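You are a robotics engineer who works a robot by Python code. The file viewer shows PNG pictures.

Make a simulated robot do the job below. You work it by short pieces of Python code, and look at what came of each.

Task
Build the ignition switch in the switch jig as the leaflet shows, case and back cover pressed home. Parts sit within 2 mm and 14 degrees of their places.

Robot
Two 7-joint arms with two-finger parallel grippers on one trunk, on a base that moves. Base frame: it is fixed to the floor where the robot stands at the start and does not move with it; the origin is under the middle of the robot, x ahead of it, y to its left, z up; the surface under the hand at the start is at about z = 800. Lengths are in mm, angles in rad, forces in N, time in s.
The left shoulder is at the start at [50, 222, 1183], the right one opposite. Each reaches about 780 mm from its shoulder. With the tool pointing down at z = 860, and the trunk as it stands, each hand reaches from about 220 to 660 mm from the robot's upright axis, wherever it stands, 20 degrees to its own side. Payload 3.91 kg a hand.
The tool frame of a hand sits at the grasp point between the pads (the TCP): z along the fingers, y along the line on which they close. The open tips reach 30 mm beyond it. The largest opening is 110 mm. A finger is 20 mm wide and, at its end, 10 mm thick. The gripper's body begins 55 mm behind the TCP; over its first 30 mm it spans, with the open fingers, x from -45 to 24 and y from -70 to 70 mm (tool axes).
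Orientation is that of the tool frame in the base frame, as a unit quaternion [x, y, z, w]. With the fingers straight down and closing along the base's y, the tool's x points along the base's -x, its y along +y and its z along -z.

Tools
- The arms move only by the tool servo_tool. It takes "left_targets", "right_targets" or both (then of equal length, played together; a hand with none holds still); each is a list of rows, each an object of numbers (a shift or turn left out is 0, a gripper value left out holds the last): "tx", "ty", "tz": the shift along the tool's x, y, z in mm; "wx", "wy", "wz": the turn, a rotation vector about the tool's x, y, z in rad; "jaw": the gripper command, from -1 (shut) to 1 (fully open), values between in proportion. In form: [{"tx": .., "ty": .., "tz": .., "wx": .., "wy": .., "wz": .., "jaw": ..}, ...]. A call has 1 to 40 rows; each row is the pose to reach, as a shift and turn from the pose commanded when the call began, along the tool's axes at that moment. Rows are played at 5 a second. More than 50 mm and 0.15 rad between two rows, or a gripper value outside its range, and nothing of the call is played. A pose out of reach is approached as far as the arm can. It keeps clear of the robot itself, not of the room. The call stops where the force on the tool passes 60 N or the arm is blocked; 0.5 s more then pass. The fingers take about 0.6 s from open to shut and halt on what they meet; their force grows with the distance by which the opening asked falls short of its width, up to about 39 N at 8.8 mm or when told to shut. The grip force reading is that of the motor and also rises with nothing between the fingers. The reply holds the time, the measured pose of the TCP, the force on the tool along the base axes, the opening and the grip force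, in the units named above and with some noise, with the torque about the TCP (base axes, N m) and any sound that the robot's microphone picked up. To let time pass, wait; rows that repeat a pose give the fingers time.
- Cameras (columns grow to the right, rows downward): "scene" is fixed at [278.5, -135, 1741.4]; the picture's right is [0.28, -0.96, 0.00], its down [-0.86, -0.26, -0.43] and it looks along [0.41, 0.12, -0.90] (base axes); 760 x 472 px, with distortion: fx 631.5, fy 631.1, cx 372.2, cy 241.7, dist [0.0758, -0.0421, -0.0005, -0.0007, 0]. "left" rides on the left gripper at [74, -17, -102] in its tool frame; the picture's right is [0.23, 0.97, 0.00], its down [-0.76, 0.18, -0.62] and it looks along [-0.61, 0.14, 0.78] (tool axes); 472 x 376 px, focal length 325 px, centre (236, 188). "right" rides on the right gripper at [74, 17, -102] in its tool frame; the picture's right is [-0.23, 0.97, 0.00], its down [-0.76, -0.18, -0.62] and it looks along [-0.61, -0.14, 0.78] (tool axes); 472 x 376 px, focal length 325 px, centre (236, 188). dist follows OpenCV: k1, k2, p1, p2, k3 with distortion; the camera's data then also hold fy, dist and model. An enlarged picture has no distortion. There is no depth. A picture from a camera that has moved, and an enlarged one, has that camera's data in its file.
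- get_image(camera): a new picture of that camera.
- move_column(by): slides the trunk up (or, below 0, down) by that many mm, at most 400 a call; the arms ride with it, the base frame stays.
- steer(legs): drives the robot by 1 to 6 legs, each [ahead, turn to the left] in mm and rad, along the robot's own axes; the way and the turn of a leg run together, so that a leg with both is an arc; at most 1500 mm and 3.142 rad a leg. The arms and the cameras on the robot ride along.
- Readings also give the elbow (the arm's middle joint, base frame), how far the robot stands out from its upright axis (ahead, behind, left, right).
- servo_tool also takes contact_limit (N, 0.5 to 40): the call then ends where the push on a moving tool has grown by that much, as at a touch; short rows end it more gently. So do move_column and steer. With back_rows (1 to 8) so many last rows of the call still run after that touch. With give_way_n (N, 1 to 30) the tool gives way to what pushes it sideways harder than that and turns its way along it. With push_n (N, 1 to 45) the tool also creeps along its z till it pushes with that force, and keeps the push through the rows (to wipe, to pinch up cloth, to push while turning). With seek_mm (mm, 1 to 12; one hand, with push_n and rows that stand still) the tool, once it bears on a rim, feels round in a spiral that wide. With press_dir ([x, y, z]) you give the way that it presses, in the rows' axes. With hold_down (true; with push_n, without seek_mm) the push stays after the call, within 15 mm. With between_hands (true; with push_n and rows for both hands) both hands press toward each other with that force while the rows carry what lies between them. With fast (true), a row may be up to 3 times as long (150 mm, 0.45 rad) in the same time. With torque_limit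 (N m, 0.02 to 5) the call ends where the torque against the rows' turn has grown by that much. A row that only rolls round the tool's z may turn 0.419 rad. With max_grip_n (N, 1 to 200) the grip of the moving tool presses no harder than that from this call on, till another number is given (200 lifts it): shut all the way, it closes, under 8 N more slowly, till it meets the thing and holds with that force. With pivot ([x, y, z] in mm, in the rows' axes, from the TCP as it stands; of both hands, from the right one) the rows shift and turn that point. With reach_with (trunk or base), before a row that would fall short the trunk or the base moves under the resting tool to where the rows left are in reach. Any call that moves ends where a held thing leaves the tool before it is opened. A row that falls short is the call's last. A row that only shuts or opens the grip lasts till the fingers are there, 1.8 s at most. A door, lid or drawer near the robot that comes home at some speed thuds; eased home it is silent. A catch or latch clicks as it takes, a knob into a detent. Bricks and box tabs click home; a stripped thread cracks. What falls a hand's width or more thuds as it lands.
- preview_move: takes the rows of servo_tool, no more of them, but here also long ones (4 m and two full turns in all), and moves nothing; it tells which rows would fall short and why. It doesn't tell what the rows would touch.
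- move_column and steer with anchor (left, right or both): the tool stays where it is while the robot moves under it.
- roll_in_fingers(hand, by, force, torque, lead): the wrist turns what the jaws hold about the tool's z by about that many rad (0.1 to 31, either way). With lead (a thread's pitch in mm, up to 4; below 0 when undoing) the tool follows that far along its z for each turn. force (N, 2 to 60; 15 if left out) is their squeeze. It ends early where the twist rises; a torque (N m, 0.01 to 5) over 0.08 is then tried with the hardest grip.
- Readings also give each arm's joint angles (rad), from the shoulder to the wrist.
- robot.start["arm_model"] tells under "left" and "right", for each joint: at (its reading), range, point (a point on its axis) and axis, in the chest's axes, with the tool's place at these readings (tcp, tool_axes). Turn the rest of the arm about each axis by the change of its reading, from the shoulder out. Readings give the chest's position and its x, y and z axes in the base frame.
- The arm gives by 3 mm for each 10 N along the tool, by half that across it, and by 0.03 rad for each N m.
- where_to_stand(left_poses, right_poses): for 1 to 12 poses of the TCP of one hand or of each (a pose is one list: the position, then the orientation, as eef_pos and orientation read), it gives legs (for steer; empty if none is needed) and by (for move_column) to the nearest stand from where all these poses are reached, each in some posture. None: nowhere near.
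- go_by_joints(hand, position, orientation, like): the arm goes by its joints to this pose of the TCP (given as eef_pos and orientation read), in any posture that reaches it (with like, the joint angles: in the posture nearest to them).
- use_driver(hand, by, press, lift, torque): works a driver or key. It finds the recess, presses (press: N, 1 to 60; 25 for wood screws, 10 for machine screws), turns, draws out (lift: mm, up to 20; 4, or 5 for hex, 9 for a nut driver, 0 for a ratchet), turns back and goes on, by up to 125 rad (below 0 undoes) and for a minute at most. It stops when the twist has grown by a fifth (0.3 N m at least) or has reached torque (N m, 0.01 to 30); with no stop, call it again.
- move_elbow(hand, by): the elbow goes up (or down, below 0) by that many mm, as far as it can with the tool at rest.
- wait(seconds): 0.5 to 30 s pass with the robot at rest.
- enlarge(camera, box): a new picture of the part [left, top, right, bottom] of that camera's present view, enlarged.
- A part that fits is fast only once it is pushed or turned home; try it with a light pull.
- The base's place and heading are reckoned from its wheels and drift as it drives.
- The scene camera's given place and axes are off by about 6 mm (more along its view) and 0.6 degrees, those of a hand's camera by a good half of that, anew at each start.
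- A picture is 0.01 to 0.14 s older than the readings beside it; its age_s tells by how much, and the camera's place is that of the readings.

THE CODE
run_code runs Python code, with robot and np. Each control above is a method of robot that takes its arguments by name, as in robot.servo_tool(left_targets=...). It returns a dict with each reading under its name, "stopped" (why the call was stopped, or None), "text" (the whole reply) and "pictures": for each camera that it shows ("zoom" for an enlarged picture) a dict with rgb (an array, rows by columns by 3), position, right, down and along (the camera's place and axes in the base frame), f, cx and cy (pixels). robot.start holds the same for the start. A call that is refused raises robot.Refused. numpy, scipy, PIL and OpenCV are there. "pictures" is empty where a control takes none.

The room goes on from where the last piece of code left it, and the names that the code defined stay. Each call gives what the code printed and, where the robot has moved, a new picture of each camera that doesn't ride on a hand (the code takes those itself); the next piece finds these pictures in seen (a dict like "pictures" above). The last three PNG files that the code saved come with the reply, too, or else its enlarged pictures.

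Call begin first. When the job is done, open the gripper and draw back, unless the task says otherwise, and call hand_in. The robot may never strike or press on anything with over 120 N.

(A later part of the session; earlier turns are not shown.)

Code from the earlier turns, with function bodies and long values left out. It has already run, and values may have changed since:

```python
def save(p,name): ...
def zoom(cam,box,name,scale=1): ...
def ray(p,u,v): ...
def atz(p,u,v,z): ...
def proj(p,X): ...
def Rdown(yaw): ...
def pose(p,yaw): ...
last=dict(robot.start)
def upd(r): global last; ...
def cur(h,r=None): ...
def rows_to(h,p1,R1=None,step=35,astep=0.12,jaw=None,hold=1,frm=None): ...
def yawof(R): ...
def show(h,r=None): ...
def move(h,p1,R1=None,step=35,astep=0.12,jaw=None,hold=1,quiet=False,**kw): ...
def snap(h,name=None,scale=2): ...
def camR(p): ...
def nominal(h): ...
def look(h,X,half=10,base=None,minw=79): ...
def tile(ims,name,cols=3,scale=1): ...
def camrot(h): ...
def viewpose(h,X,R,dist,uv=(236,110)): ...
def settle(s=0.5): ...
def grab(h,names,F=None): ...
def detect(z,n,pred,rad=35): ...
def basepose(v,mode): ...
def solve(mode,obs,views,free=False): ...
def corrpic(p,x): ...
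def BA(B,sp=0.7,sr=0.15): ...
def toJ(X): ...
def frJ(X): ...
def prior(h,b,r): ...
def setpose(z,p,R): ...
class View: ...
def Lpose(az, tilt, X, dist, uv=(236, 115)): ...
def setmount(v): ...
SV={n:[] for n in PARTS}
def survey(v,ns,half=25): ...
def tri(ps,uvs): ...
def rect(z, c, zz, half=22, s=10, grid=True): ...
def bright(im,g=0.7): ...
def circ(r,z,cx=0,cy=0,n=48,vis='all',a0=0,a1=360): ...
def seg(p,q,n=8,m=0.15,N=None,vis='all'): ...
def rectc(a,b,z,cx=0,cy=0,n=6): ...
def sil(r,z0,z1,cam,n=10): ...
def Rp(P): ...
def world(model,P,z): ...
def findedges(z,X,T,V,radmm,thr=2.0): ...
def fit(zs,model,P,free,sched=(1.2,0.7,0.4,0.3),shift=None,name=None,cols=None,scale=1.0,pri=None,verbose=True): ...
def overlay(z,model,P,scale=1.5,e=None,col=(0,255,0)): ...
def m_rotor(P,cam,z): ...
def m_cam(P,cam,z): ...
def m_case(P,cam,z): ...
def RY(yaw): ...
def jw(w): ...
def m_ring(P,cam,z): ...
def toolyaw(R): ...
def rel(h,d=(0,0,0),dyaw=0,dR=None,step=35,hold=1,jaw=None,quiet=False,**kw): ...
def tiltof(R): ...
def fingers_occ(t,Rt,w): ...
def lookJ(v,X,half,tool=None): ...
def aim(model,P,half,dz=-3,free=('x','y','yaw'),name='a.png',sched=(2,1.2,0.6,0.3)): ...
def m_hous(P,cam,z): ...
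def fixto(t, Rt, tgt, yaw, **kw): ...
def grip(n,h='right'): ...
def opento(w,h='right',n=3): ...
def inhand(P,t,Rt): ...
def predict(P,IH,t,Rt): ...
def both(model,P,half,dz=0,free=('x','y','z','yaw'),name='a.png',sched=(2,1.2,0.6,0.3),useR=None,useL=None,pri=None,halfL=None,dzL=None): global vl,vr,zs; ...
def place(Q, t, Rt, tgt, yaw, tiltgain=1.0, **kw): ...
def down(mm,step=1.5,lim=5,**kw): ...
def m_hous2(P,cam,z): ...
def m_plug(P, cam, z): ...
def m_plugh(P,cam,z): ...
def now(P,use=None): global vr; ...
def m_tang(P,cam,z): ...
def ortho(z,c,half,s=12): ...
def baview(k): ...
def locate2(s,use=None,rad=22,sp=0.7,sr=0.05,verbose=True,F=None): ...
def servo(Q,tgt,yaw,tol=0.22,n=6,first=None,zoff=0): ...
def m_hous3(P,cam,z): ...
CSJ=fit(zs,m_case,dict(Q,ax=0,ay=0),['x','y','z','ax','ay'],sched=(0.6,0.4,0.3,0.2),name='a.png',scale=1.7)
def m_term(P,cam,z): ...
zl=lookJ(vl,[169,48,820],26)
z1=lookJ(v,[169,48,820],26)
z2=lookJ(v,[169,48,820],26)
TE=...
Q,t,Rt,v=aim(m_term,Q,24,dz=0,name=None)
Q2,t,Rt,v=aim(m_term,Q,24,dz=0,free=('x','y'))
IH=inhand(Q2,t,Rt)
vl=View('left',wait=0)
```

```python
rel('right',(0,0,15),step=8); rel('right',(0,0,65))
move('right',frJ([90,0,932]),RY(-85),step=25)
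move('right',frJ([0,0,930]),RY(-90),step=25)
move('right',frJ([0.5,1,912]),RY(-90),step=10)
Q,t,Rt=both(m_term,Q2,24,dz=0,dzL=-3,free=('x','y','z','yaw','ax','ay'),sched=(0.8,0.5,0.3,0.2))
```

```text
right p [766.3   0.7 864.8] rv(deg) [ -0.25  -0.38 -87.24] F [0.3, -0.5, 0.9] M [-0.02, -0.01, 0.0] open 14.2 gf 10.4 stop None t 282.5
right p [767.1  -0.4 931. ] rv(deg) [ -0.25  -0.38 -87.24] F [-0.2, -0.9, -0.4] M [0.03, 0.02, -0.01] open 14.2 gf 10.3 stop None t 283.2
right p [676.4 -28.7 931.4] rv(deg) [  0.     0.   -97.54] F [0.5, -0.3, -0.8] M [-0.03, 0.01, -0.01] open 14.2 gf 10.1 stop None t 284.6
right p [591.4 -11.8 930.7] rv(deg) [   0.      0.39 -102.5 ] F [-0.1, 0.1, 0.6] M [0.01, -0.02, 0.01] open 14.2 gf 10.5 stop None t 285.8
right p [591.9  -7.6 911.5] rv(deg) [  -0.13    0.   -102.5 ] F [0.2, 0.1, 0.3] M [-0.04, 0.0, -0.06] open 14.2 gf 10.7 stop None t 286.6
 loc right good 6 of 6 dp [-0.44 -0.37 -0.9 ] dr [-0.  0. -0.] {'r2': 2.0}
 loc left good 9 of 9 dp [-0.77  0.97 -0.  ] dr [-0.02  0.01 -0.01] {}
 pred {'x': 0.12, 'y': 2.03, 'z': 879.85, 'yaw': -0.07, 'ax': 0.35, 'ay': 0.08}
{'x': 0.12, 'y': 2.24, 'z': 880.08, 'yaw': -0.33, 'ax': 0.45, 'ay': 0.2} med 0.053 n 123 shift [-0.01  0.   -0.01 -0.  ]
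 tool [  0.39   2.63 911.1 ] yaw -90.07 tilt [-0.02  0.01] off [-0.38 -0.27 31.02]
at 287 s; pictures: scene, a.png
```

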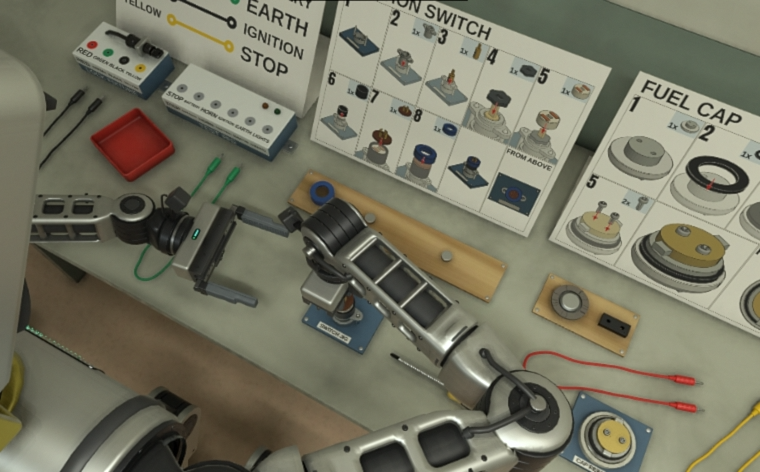

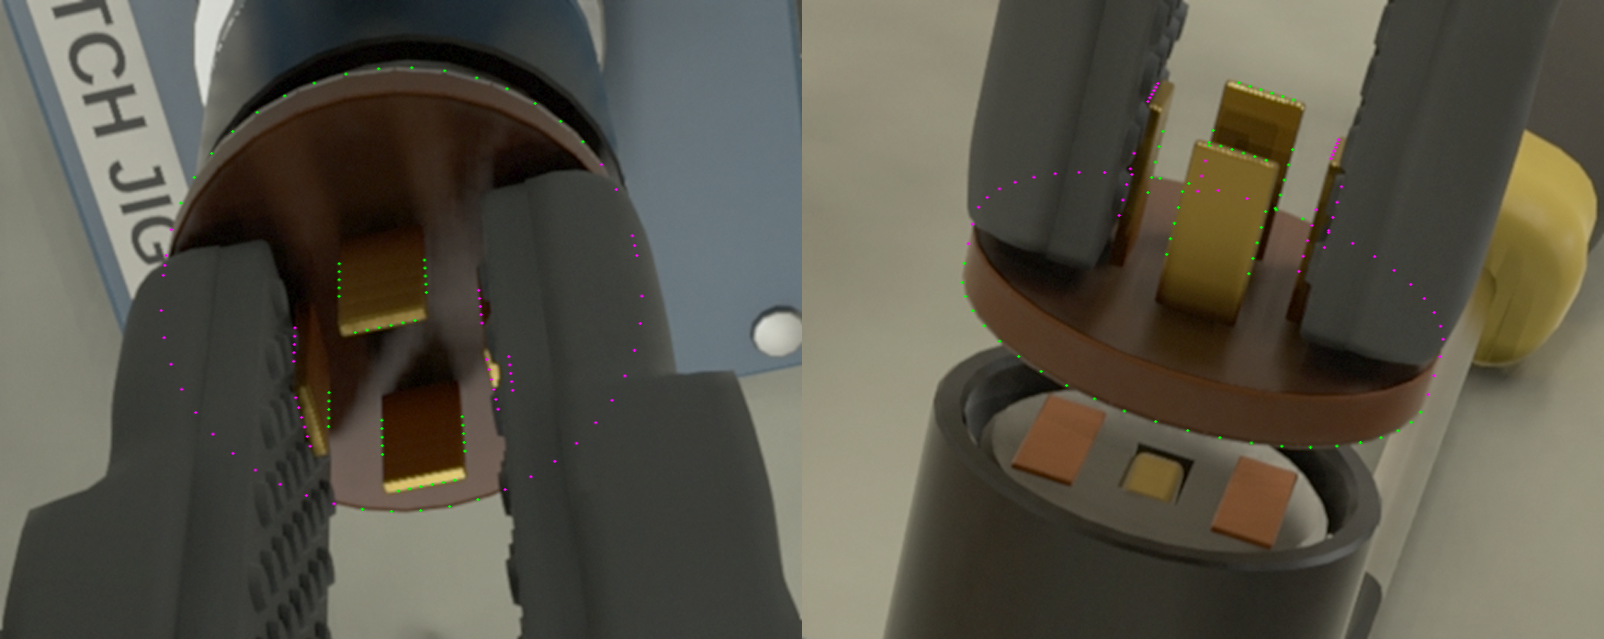

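```python
IH=inhand(Q,t,Rt)
tg=[0.55,0.45]
place(Q,t,Rt,tg+[873.5],0,tiltgain=0.8,step=2,contact_limit=3)
Q,t,Rt=servo(Q,tg+[873.5],0,tol=0.3,n=5)
if not last['stopped']:
    rel('right',(0.5*(tg[0]-Q['x']),0.5*(tg[1]-Q['y']),-6),step=0.4,contact_limit=3)
Q,t,Rt=both(m_term,Q,24,dz=0,dzL=-3,free=('x','y','z'),sched=(0.4,0.3,0.2))
```

```text
step [ 0.34 -1.59 -6.58] [-0.36 -0.16  0.33]
right p [591.6  -9.9 905.1] rv(deg) [  -0.26   -0.66 -101.93] F [-0.2, 0.5, -0.3] M [-0.01, 0.02, 0.03] open 14.2 gf 10.5 stop None t 288.4
 loc right good 6 of 6 dp [ 0.07  0.31 -0.5 ] dr [-0.   -0.   -0.03] {}
 now {'x': 0.66, 'y': 0.71, 'z': 873.48, 'yaw': 0.22, 'ax': -0.01, 'ay': -0.08}
  err [-0.11 -0.26  0.02] -0.22
right p [590.   -8.2 900.3] rv(deg) [  -0.26   -0.66 -101.93] F [0.3, -0.5, 1.3] M [0.0, 0.02, 0.0] open 14.2 gf 10.6 stop stopped in row 17 (right hand): the force on the tool changed by as much as was asked; the commanded pose now lies on the row's line, as far along as the tool got t 292.9
 loc right good 6 of 6 dp [0.14 0.3  0.08] dr [-0.01  0.   -0.04] {}
 loc left good 9 of 9 dp [-0.69  1.01 -0.03] dr [-0.02  0.02 -0.02] {}
 pred {'x': 0.55, 'y': 0.59, 'z': 869.42, 'yaw': 0.25, 'ax': -0.04, 'ay': -0.18}
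{'x': 0.58, 'y': 0.71, 'z': 869.65} med 0.035 n 124 shift [ 0.   -0.    0.11 -0.  ]
 tool [  0.6    1.25 900.43] yaw -89.48 tilt [-0.52 -0.38] off [-0.26 -0.23 30.79]
at 294 s; pictures: scene, a.png
```

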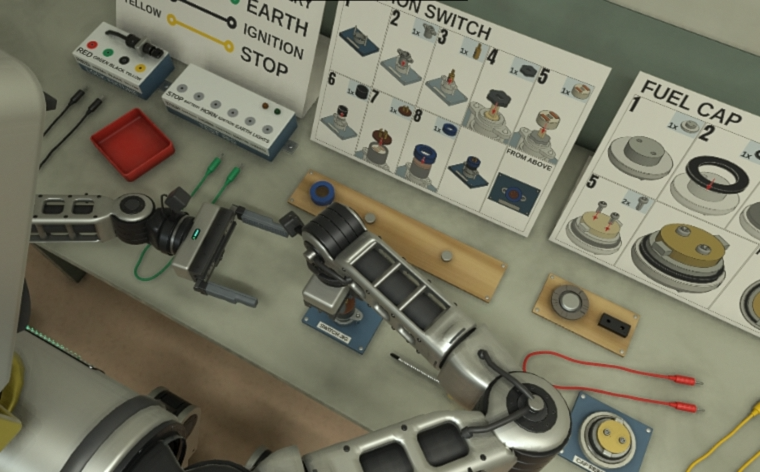

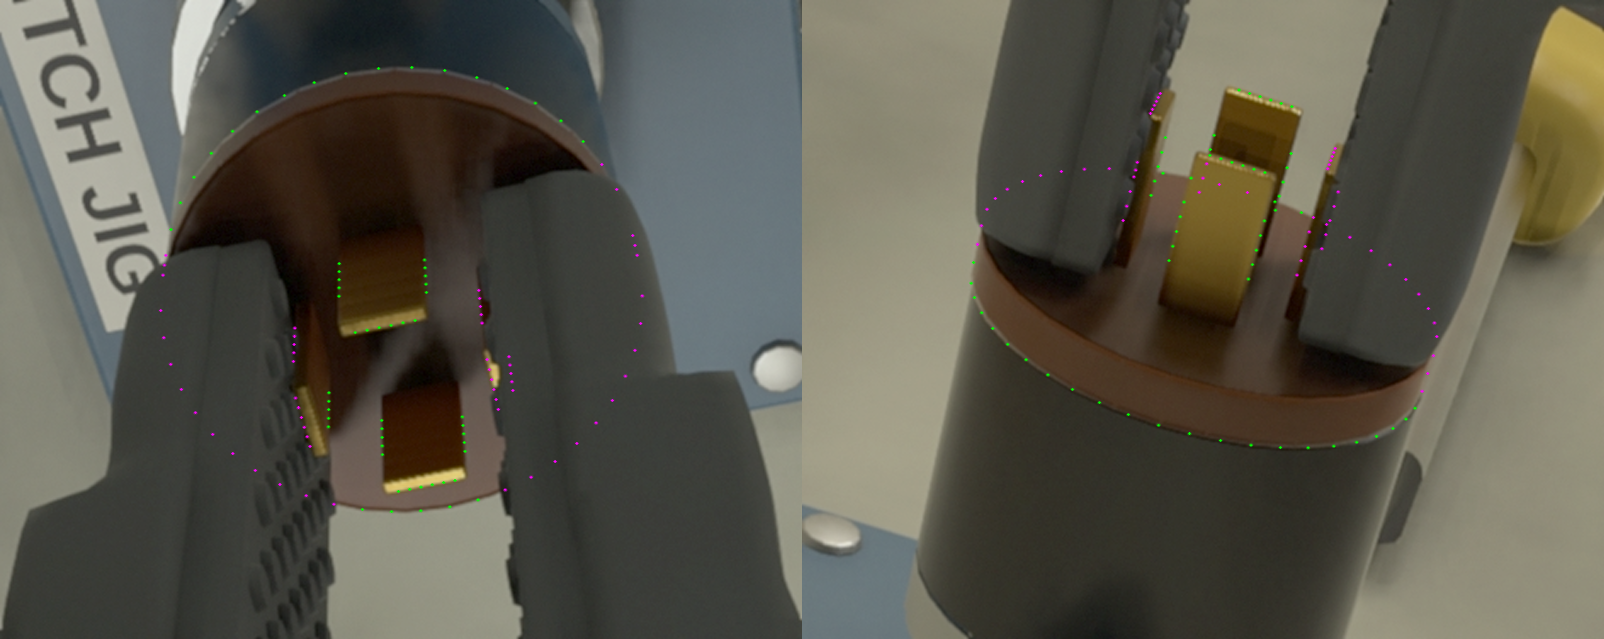

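```python
upd(robot.servo_tool(right_targets=[dict(jaw=jw(w)) for w in (19,24,34,34)])); show('right')
rel('right',(0,0,30),step=15)
move('right',frJ([-10,0,940]),RY(-15),jaw=jw(56))
vr=View('right'); vl=View('left',wait=0)
zs=[lookJ(vr,[0,0,862],27),lookJ(vl,[0,0,860],28)]
TJ=fit(zs,m_term,dict(Q,ax=0,ay=0),['x','y','z','yaw'],sched=(0.5,0.3,0.2),name='a.png',scale=1.7)
def m_case2(P,cam,z): return [circ(P['r'],P['zb'],vis='near')]+sil(P['r'],P['zb']+1,-1.5,cam,20)
CSJ=fit(zs,m_case2,dict(CSJ,ax=0,ay=0),['x','y','r'],sched=(0.5,0.3,0.2),name='b.png',scale=1.7)
```

```text
right p [590.   -8.3 900.4] rv(deg) [  -0.26   -0.66 -101.93] F [-0.6, -0.6, -0.4] M [0.03, 0.01, -0.03] open 34.2 gf 0.2 stop None t 294.7
right p [591.9  -9.7 930.9] rv(deg) [  -0.26   -0.66 -101.93] F [-1.7, 0.0, 0.5] M [-0.03, 0.0, 0.0] open 34.2 gf 0.1 stop None t 295.7
right p [578.6  -7.3 939.9] rv(deg) [  0.23  -0.12 -27.29] F [-0.1, 0.2, 0.5] M [-0.01, -0.01, 0.02] open 56.0 gf 0.2 stop None t 298.2
 loc right good 10 of 10 dp [0.54 0.07 0.28] dr [-0.01 -0.03  0.03] {}
 loc left good 9 of 9 dp [-0.67  1.04  0.13] dr [-0.01 -0.   -0.03] {}
{'x': 0.87, 'y': 0.72, 'z': 869.52, 'yaw': 0.01} med 0.069 n 229 shift [-0.    0.   -0.09  0.  ]
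{'x': 0.55, 'y': 0.33, 'r': 17.92} med 0.068 n 125 shift [-0.   -0.   -0.01  0.  ]
at 299 s; pictures: scene, a.png, b.png
```

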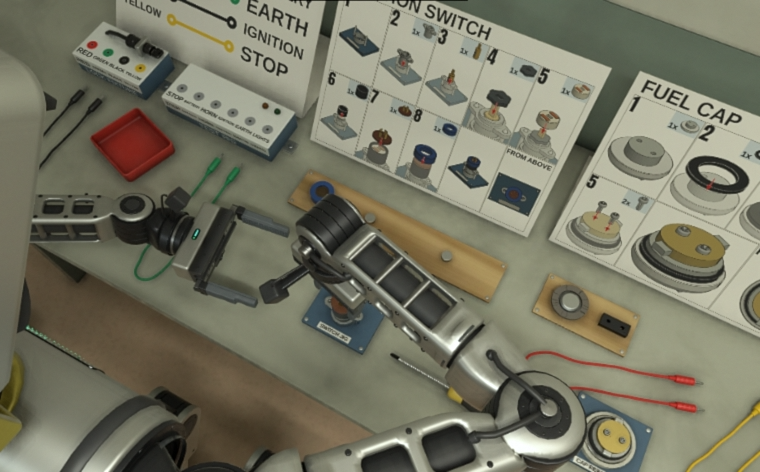

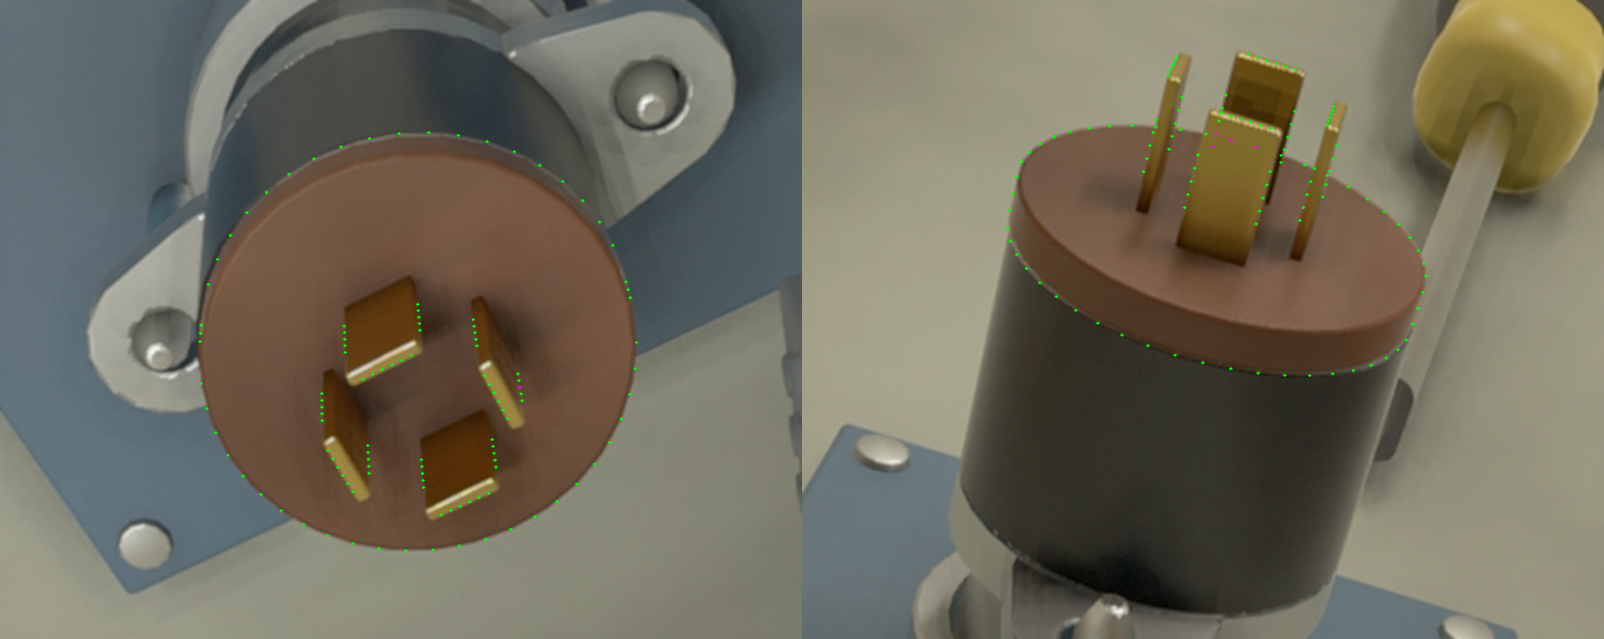

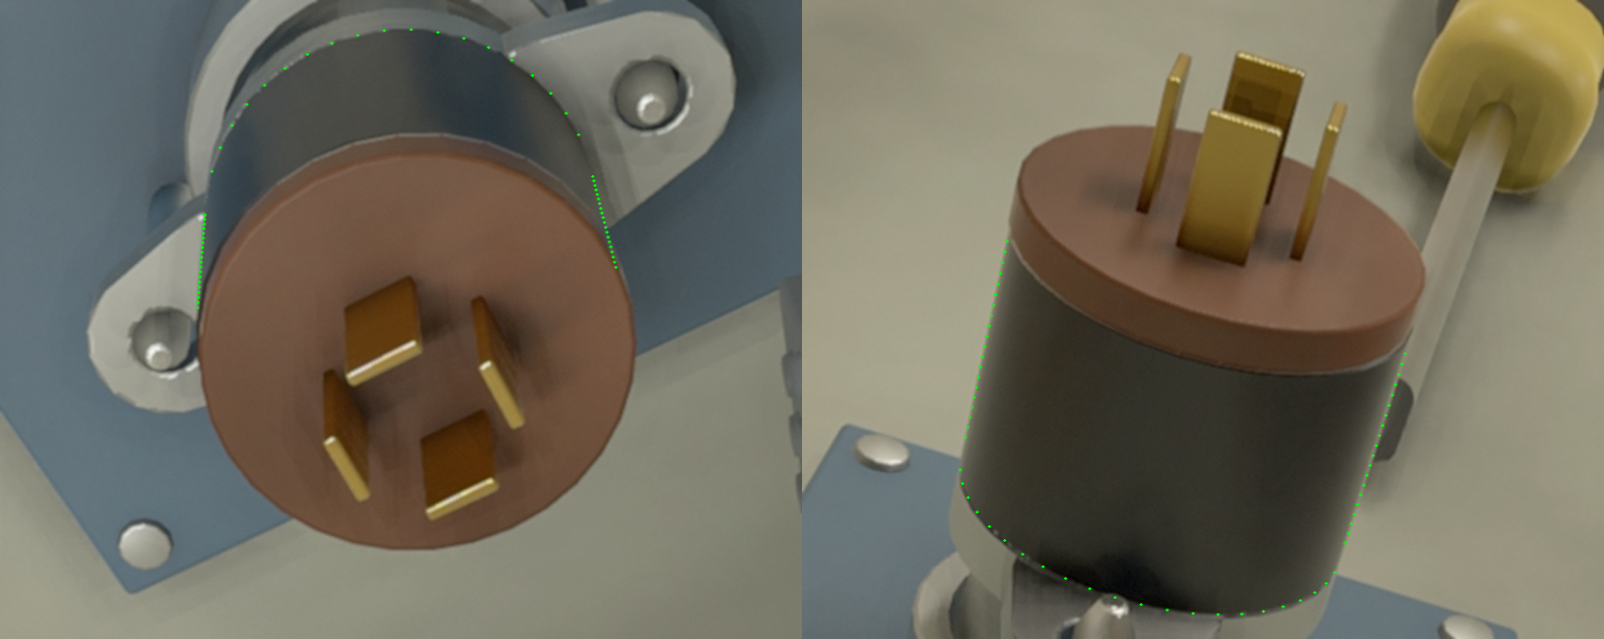

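```python
def m_cover(P,cam,z):
    return [circ(P['r'],-0.3,vis='far'),circ(P['ri'],0),circ(P['r'],P['zb'],vis='near')]+sil(P['r'],P['zb']+1,-1,cam,8)
move('right',frJ([110,60,950]),RY(-30),jaw=jw(58))
move('right',frJ([150,135,915]),RY(-20))
v=View('right',loc=False); z1=lookJ(v,[170,142,816],28)
move('right',frJ([170,142,905]),RY(-80))
move('right',frJ([170,142,872]),RY(-80),step=20)
v=View('right',loc=False); z2=lookJ(v,[170,142,816],28)
CO=dict(x=170.2,y=142,z=822,yaw=0,r=21,ri=12,zb=-15)
CO=fit([SV['cover'][0],SV['cover'][1],z1,z2],m_cover,CO,['x','y','z','r','ri','zb'],shift=[.2,.7,.7,.7],name='a.png',scale=1.6,sched=(1.5,1.0,0.6,0.4,0.3))
```

```text
right p [711.9  24.7 949.3] rv(deg) [ -0.12   0.12 -42.56] F [0.6, 0.1, 0.2] M [-0.01, -0.02, -0.01] open 58.2 gf 0.1 stop None t 300.1
right p [766.4  89.7 916.8] rv(deg) [ -0.23   0.12 -32.63] F [0.8, 0.1, -0.3] M [-0.01, -0.02, 0.0] open 58.2 gf 0.1 stop None t 301.3
right p [785.4  92.3 902.4] rv(deg) [  0.26  -0.13 -92.75] F [0.2, -0.2, -0.4] M [-0.03, 0.01, 0.01] open 58.2 gf 0.1 stop None t 304.0
right p [789.2  92.  873.5] rv(deg) [  0.13  -0.13 -92.59] F [-0.3, -0.5, 1.3] M [0.01, -0.01, -0.03] open 58.2 gf 0.1 stop None t 304.8
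{'x': 170.94, 'y': 142.24, 'z': 821.95, 'r': 20.87, 'ri': 11.9, 'zb': -14.35} med 0.044 n 327 shift [-0.04  0.01  0.65  0.46 -0.33 -0.52 -0.21 -0.03]
at 306 s; pictures: scene, a.png
```

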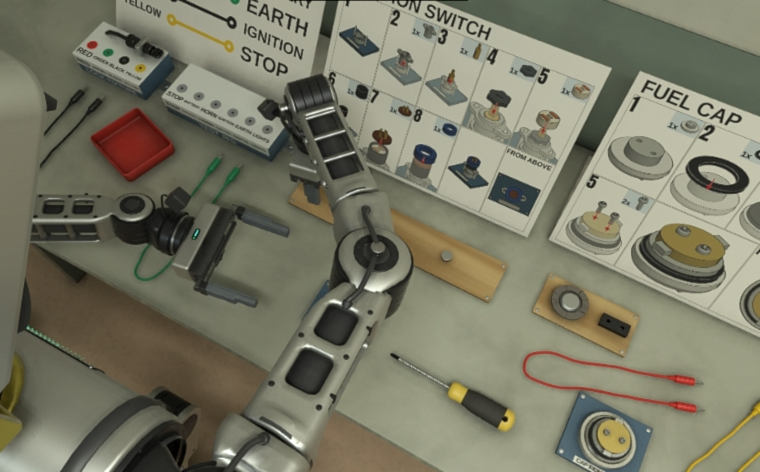

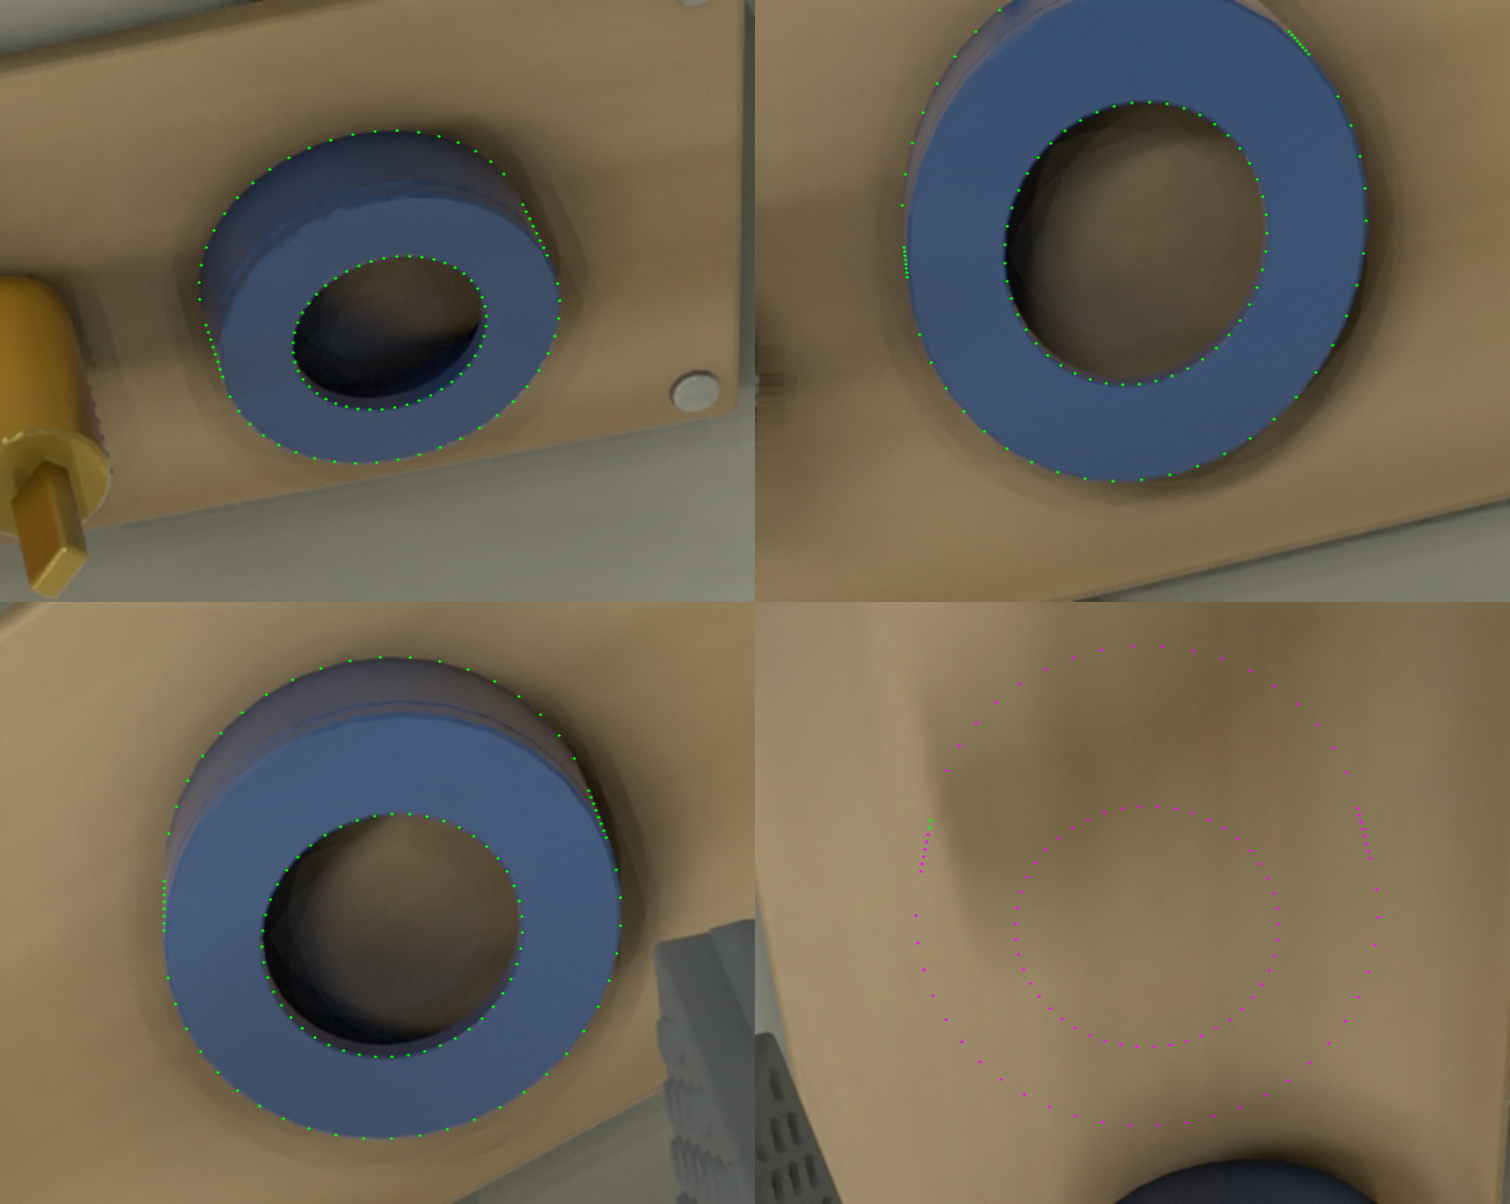

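```python
print(last['text'])
print({k:v_ for k,v_ in z2.items() if k not in('rgb','g','occ')})
a=snap('right'); b=snap('left')
tile([v.raw['rgb'],a['rgb'],b['rgb']],'a.png',cols=2,scale=1.5)
zoom('scene',[270,130,420,260],'b.png',1.4)
```

```text
time: 305.5
left_eef_pos: [608.0, 133.2, 893.2]
left_orientation: [-0.507, 0.528, -0.47, -0.493]
left_wrist_force: [0.3, -0.3, 0.2]
left_mean force: [0.19, 0.08, -0.25]
left_moment: [0.0, -0.01, 0.01]
left_opening: 110.1
left_gripper_force: 0.0
left_joint angles: [0.431, 0.723, -1.108, 1.829, 2.475, -0.433, 1.328]
left_elbow: [499.0, 577.1, 972.3]
right_eef_pos: [789.0, 91.7, 873.4]
right_orientation: [0.723, 0.691, 0.001, 0.001]
right_wrist_force: [0.1, 0.0, -1.0]
right_mean force: [-0.06, -0.06, -0.29]
right_moment: [-0.03, 0.01, 0.02]
right_opening: 58.2
right_gripper_force: 0.1
right_joint angles: [1.321, 0.031, -1.534, 0.876, -1.784, 1.431, -0.885]
right_elbow: [548.4, -62.0, 1107.9]
trunk travel left (down, up): [-422.0, 60.0]
robot x, y, heading: [264.2, 212.9, -0.212]
stands out: [601.0, 293.0, 476.0, 293.0]
chest position: [260.0, 216.0, 1179.0]
chest axes: [[0.9775, -0.2111, 0.0], [0.2111, 0.9775, 0.0], [0.0, 0.0, 1.0]]
{'position': array([806.87, 165.72, 974.54]), 'right': array([ 0.96, -0.27,  0.01]), 'down': array([-0.22, -0.75,  0.62]), 'along': array([-0.16, -0.6 , -0.78]), 'f': 1152.7, 'cx': 237.8, 'cy': 446.9, 'age_s': 0.027, 'h': 'right'}
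at 306 s; pictures: a.png, b.png
```

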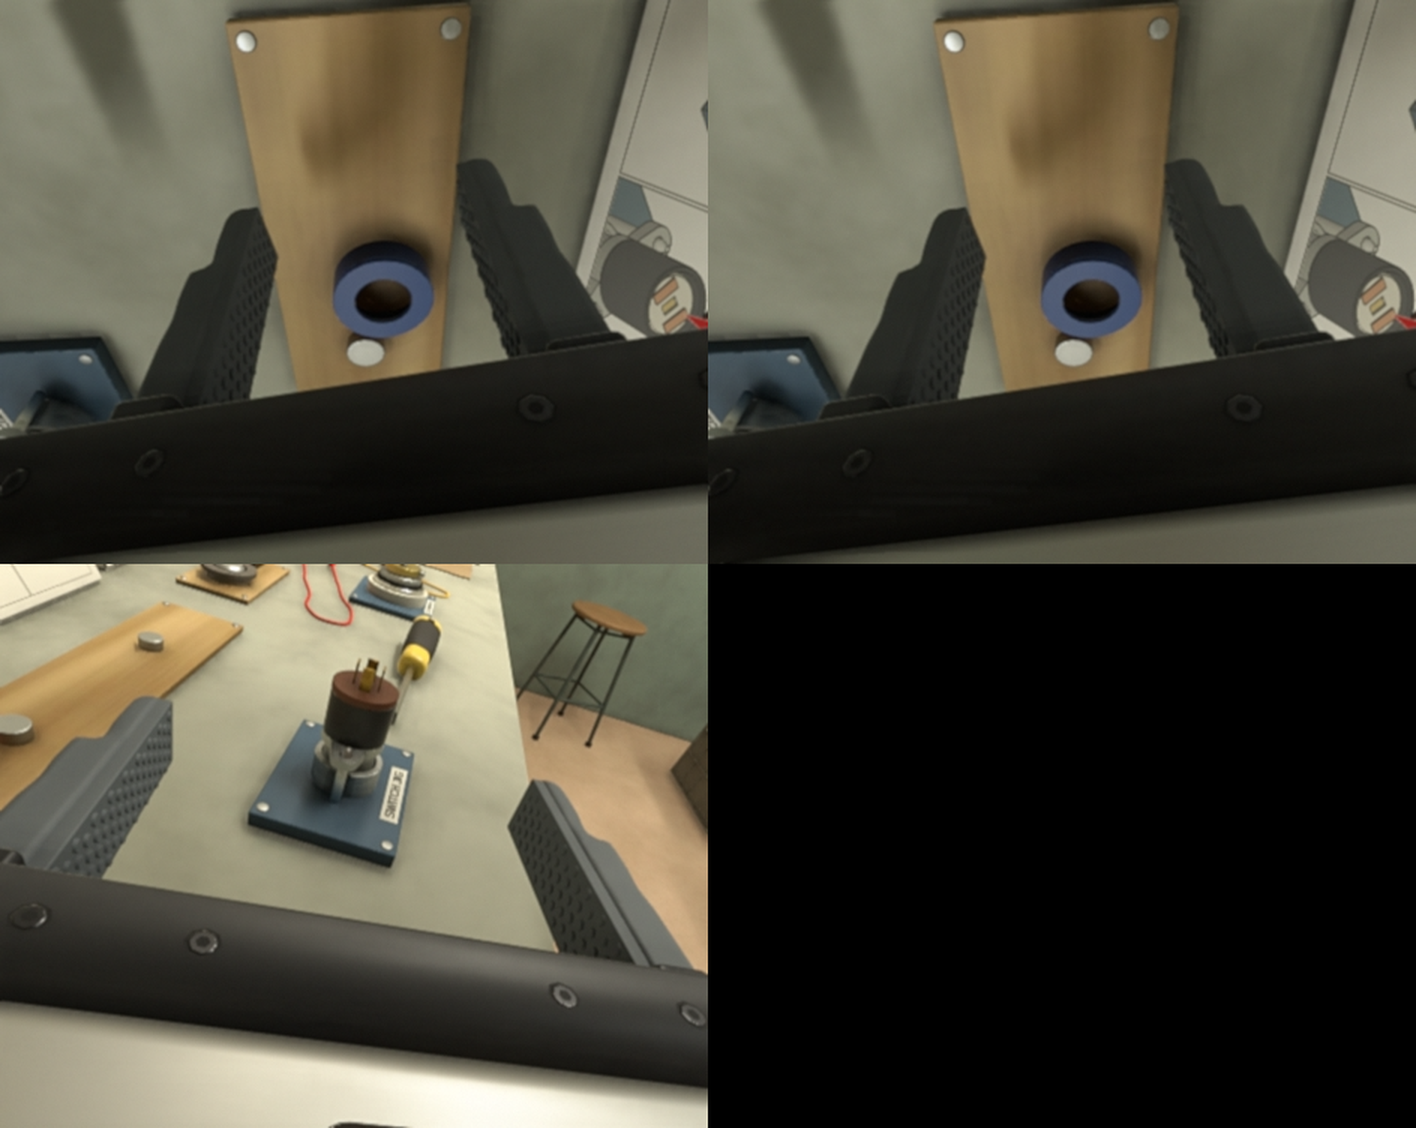

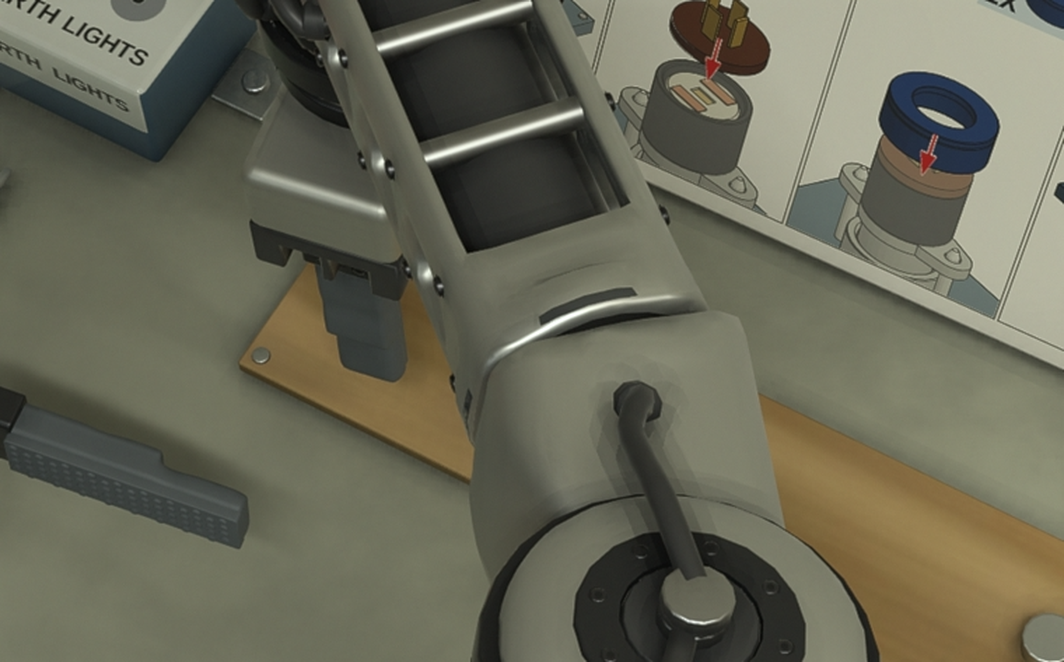

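```python
v=View('right',loc=False,wait=2)
c=toJ(atz(v.b,255.5,199,822)); print(c)
z3=lookJ(v,c-[0,0,6],28)
CO.update(x=c[0],y=c[1])
CO=fit([z3],m_cover,CO,['x','y'],sched=(2,1,0.5,0.3),name='b.png',scale=1.5)
move('right',frJ([CO['x'],CO['y'],880]),RY(-80),step=15)
Q,t,Rt,v=aim(m_cover,CO,28,dz=-6,free=('x','y'),name='a.png')
```

```text
[179.05  88.5  822.  ]
{'x': 179.01, 'y': 86.67} med 0.041 n 111 shift [-0. -0.]
right p [782.7  37.1 879.3] rv(deg) [ -0.26   0.13 -91.94] F [0.0, -0.7, 0.0] M [-0.04, -0.01, 0.0] open 58.2 gf 0.1 stop None t 308.8
{'x': 177.45, 'y': 86.1} med 0.081 n 112 shift [-0. -0.]
 tool [177.53  86.74 879.71] yaw -79.5 tilt [-0.14  0.19]  part-tool [-0.09 -0.64]
at 309 s; pictures: scene, b.png, a.png
```

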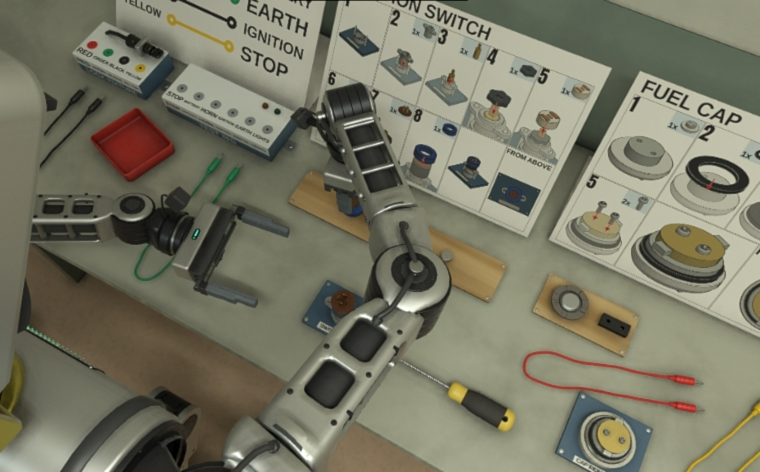

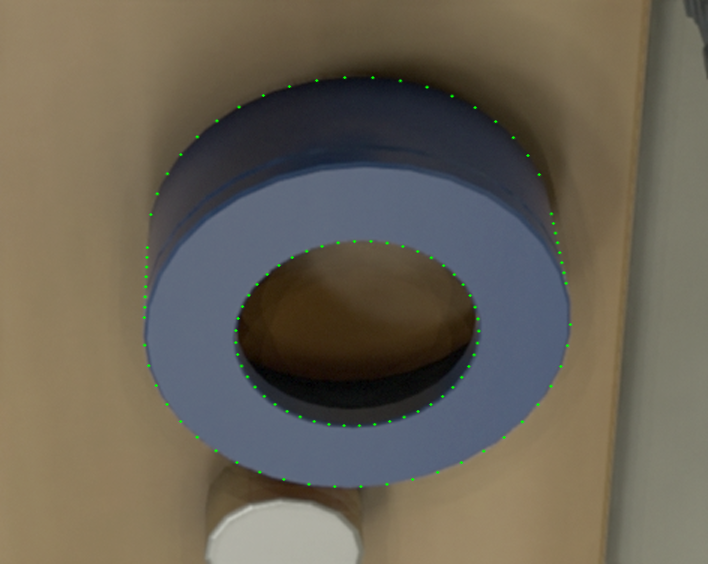

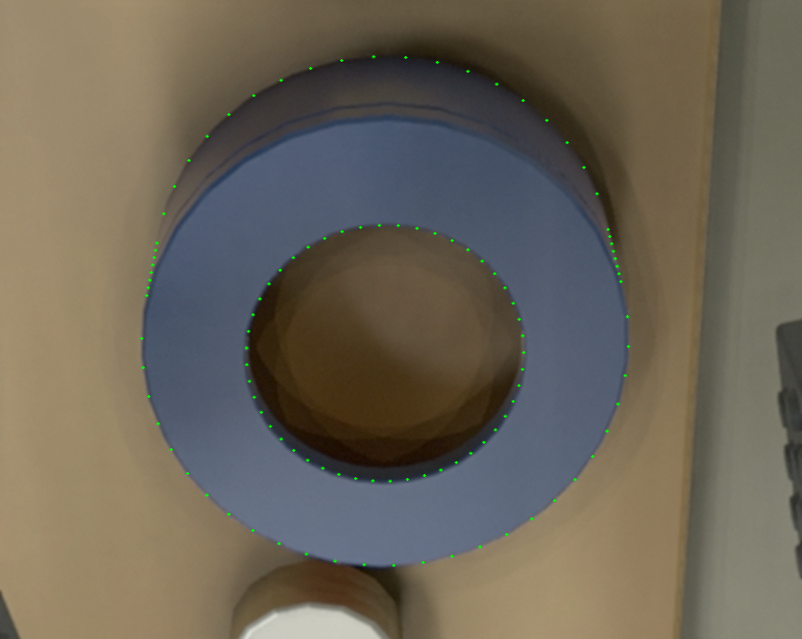

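```python
fixto(t,Rt,[Q['x'],Q['y'],839],-80,contact_limit=4)
Q,t,Rt,v=aim(m_cover,Q,28,dz=-6,free=('x','y'),name='b.png')
e=np.array([Q['x'],Q['y'],839])-t
if not last['stopped'] and np.abs(e).max()<3:
    if np.abs(e).max()>0.6: rel('right',e*0.8,quiet=True)
    upd(robot.servo_tool(right_targets=[dict(jaw=jw(w)) for w in (52,47,47)]))
    grip(32)
    Q2,t,Rt,v=aim(m_cover,Q,28,dz=-6,free=('x','y'),name='a.png')
    IH=inhand(Q2,t,Rt); print(IH['off'])
```

```text
right p [783.8  34.9 838.6] rv(deg) [  0.    -0.13 -92.59] F [-0.3, 0.0, 0.1] M [-0.01, 0.06, -0.01] open 58.2 gf 0.1 stop None t 311.4
{'x': 179.06, 'y': 86.33} med 0.066 n 110 shift [0. 0.]
 tool [179.84  85.64 838.79] yaw -79.98 tilt [ 0.1  -0.19]  part-tool [-0.78  0.69]
right p [783.1  35.5 839.8] rv(deg) [  0.13  -0.26 -92.59] F [-0.7, -0.8, 0.1] M [0.01, 0.02, 0.0] open 40.5 gf 28.3 stop None t 314.7
right p [783.1  35.5 839.8] rv(deg) [  0.13  -0.26 -92.59] F [0.9, -0.6, -0.5] M [-0.01, 0.03, -0.02] open 40.5 gf 28.6 stop None t 315.3
{'x': 178.21, 'y': 86.55} med 0.073 n 93 shift [-0. -0.]
 tool [178.37  86.17 839.33] yaw -80.1 tilt [ 0.03 -0.19]  part-tool [-0.16  0.38]
[ 0.4  -0.15 17.38]
at 316 s; pictures: scene, b.png, a.png
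```

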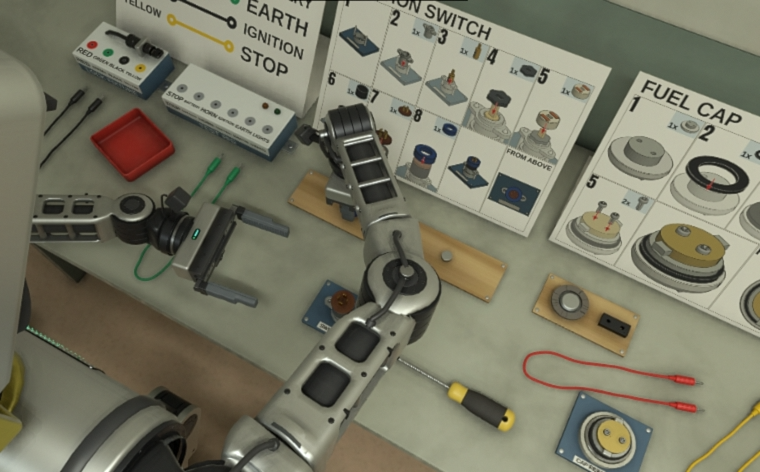

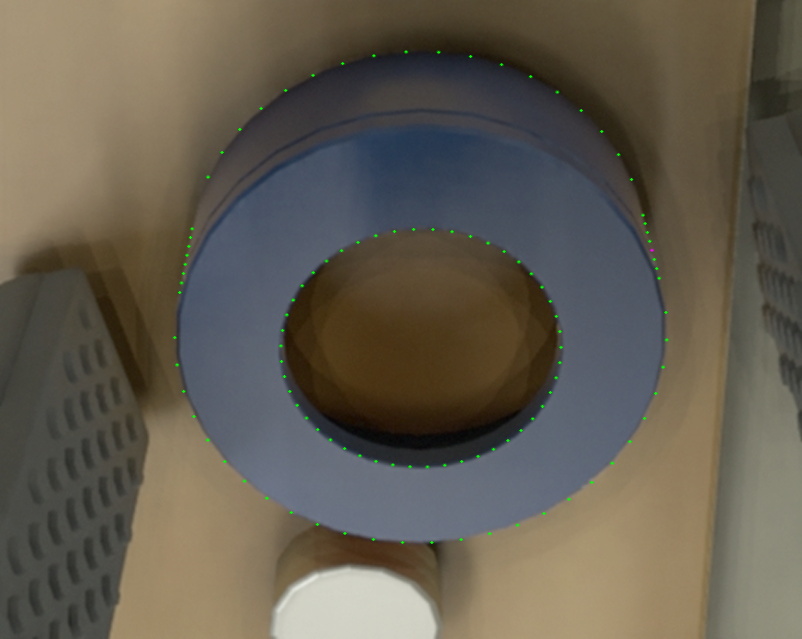

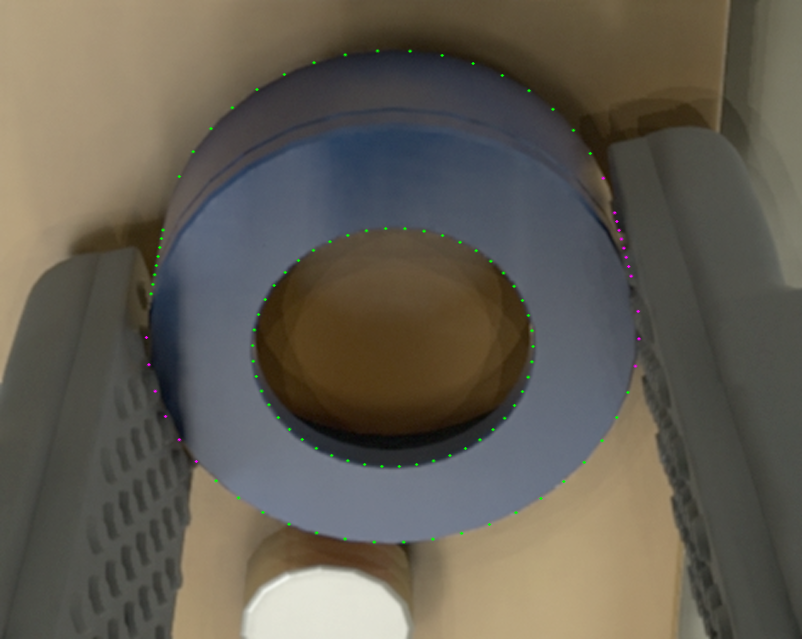

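```python
rel('right',(0,0,15),step=8); rel('right',(0,0,90))
move('right',frJ([0,0,944]),RY(-80),step=25)
move('right',frJ([0.5,0.2,924]),RY(-80),step=10)
Q,t,Rt=both(m_cover,Q2,29,dz=-6,dzL=-16,halfL=34,free=('x','y','z','ax','ay'),sched=(0.8,0.5,0.3,0.2))
z=lookJ(vl,[0,0,862],28,(frJ(t),Rt))
T2=fit([z],m_term,TJ,['x','y','yaw'],sched=(0.8,0.5,0.3),name='b.png',scale=1.7)
```

```text
right p [781.9  35.6 852.4] rv(deg) [  0.13  -0.26 -92.59] F [0.0, 0.0, -0.2] M [-0.01, -0.01, 0.03] open 40.5 gf 28.7 stop None t 316.7
right p [782.7  36.6 943. ] rv(deg) [  0.    -0.13 -92.59] F [0.4, 0.6, 0.1] M [0.01, -0.02, 0.02] open 40.5 gf 28.5 stop None t 318.0
right p [591.4  -9.3 944.5] rv(deg) [  0.     0.13 -92.59] F [0.0, 0.0, -0.8] M [0.0, 0.02, -0.01] open 40.5 gf 28.9 stop None t 320.1
right p [591.8 -11.  925.5] rv(deg) [  0.     0.13 -92.59] F [-0.1, -0.5, 0.3] M [-0.02, -0.02, 0.01] open 40.5 gf 28.9 stop None t 321.1
 loc right good 7 of 7 dp [-0.78  0.37 -0.78] dr [0.02 0.01 0.03] {}
 loc left good 9 of 9 dp [-0.73  0.95  0.01] dr [-0.   -0.01 -0.02] {}
 pred {'x': -0.12, 'y': -0.6, 'z': 907.1, 'yaw': 0.04, 'ax': 0.17, 'ay': 0.26}
{'x': -0.13, 'y': -0.46, 'z': 907.31, 'ax': 0.31, 'ay': 0.27} med 0.077 n 182 shift [ 0.   -0.    0.44 -0.72]
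 tool [  0.12  -1.04 924.48] yaw -80.06 tilt [0.2  0.07] off [ 0.55 -0.13 17.18]
{'x': 0.76, 'y': 0.71, 'yaw': 0.45} med 0.066 n 113 shift [ 0. -0.]
at 322 s; pictures: scene, a.png, b.png
```

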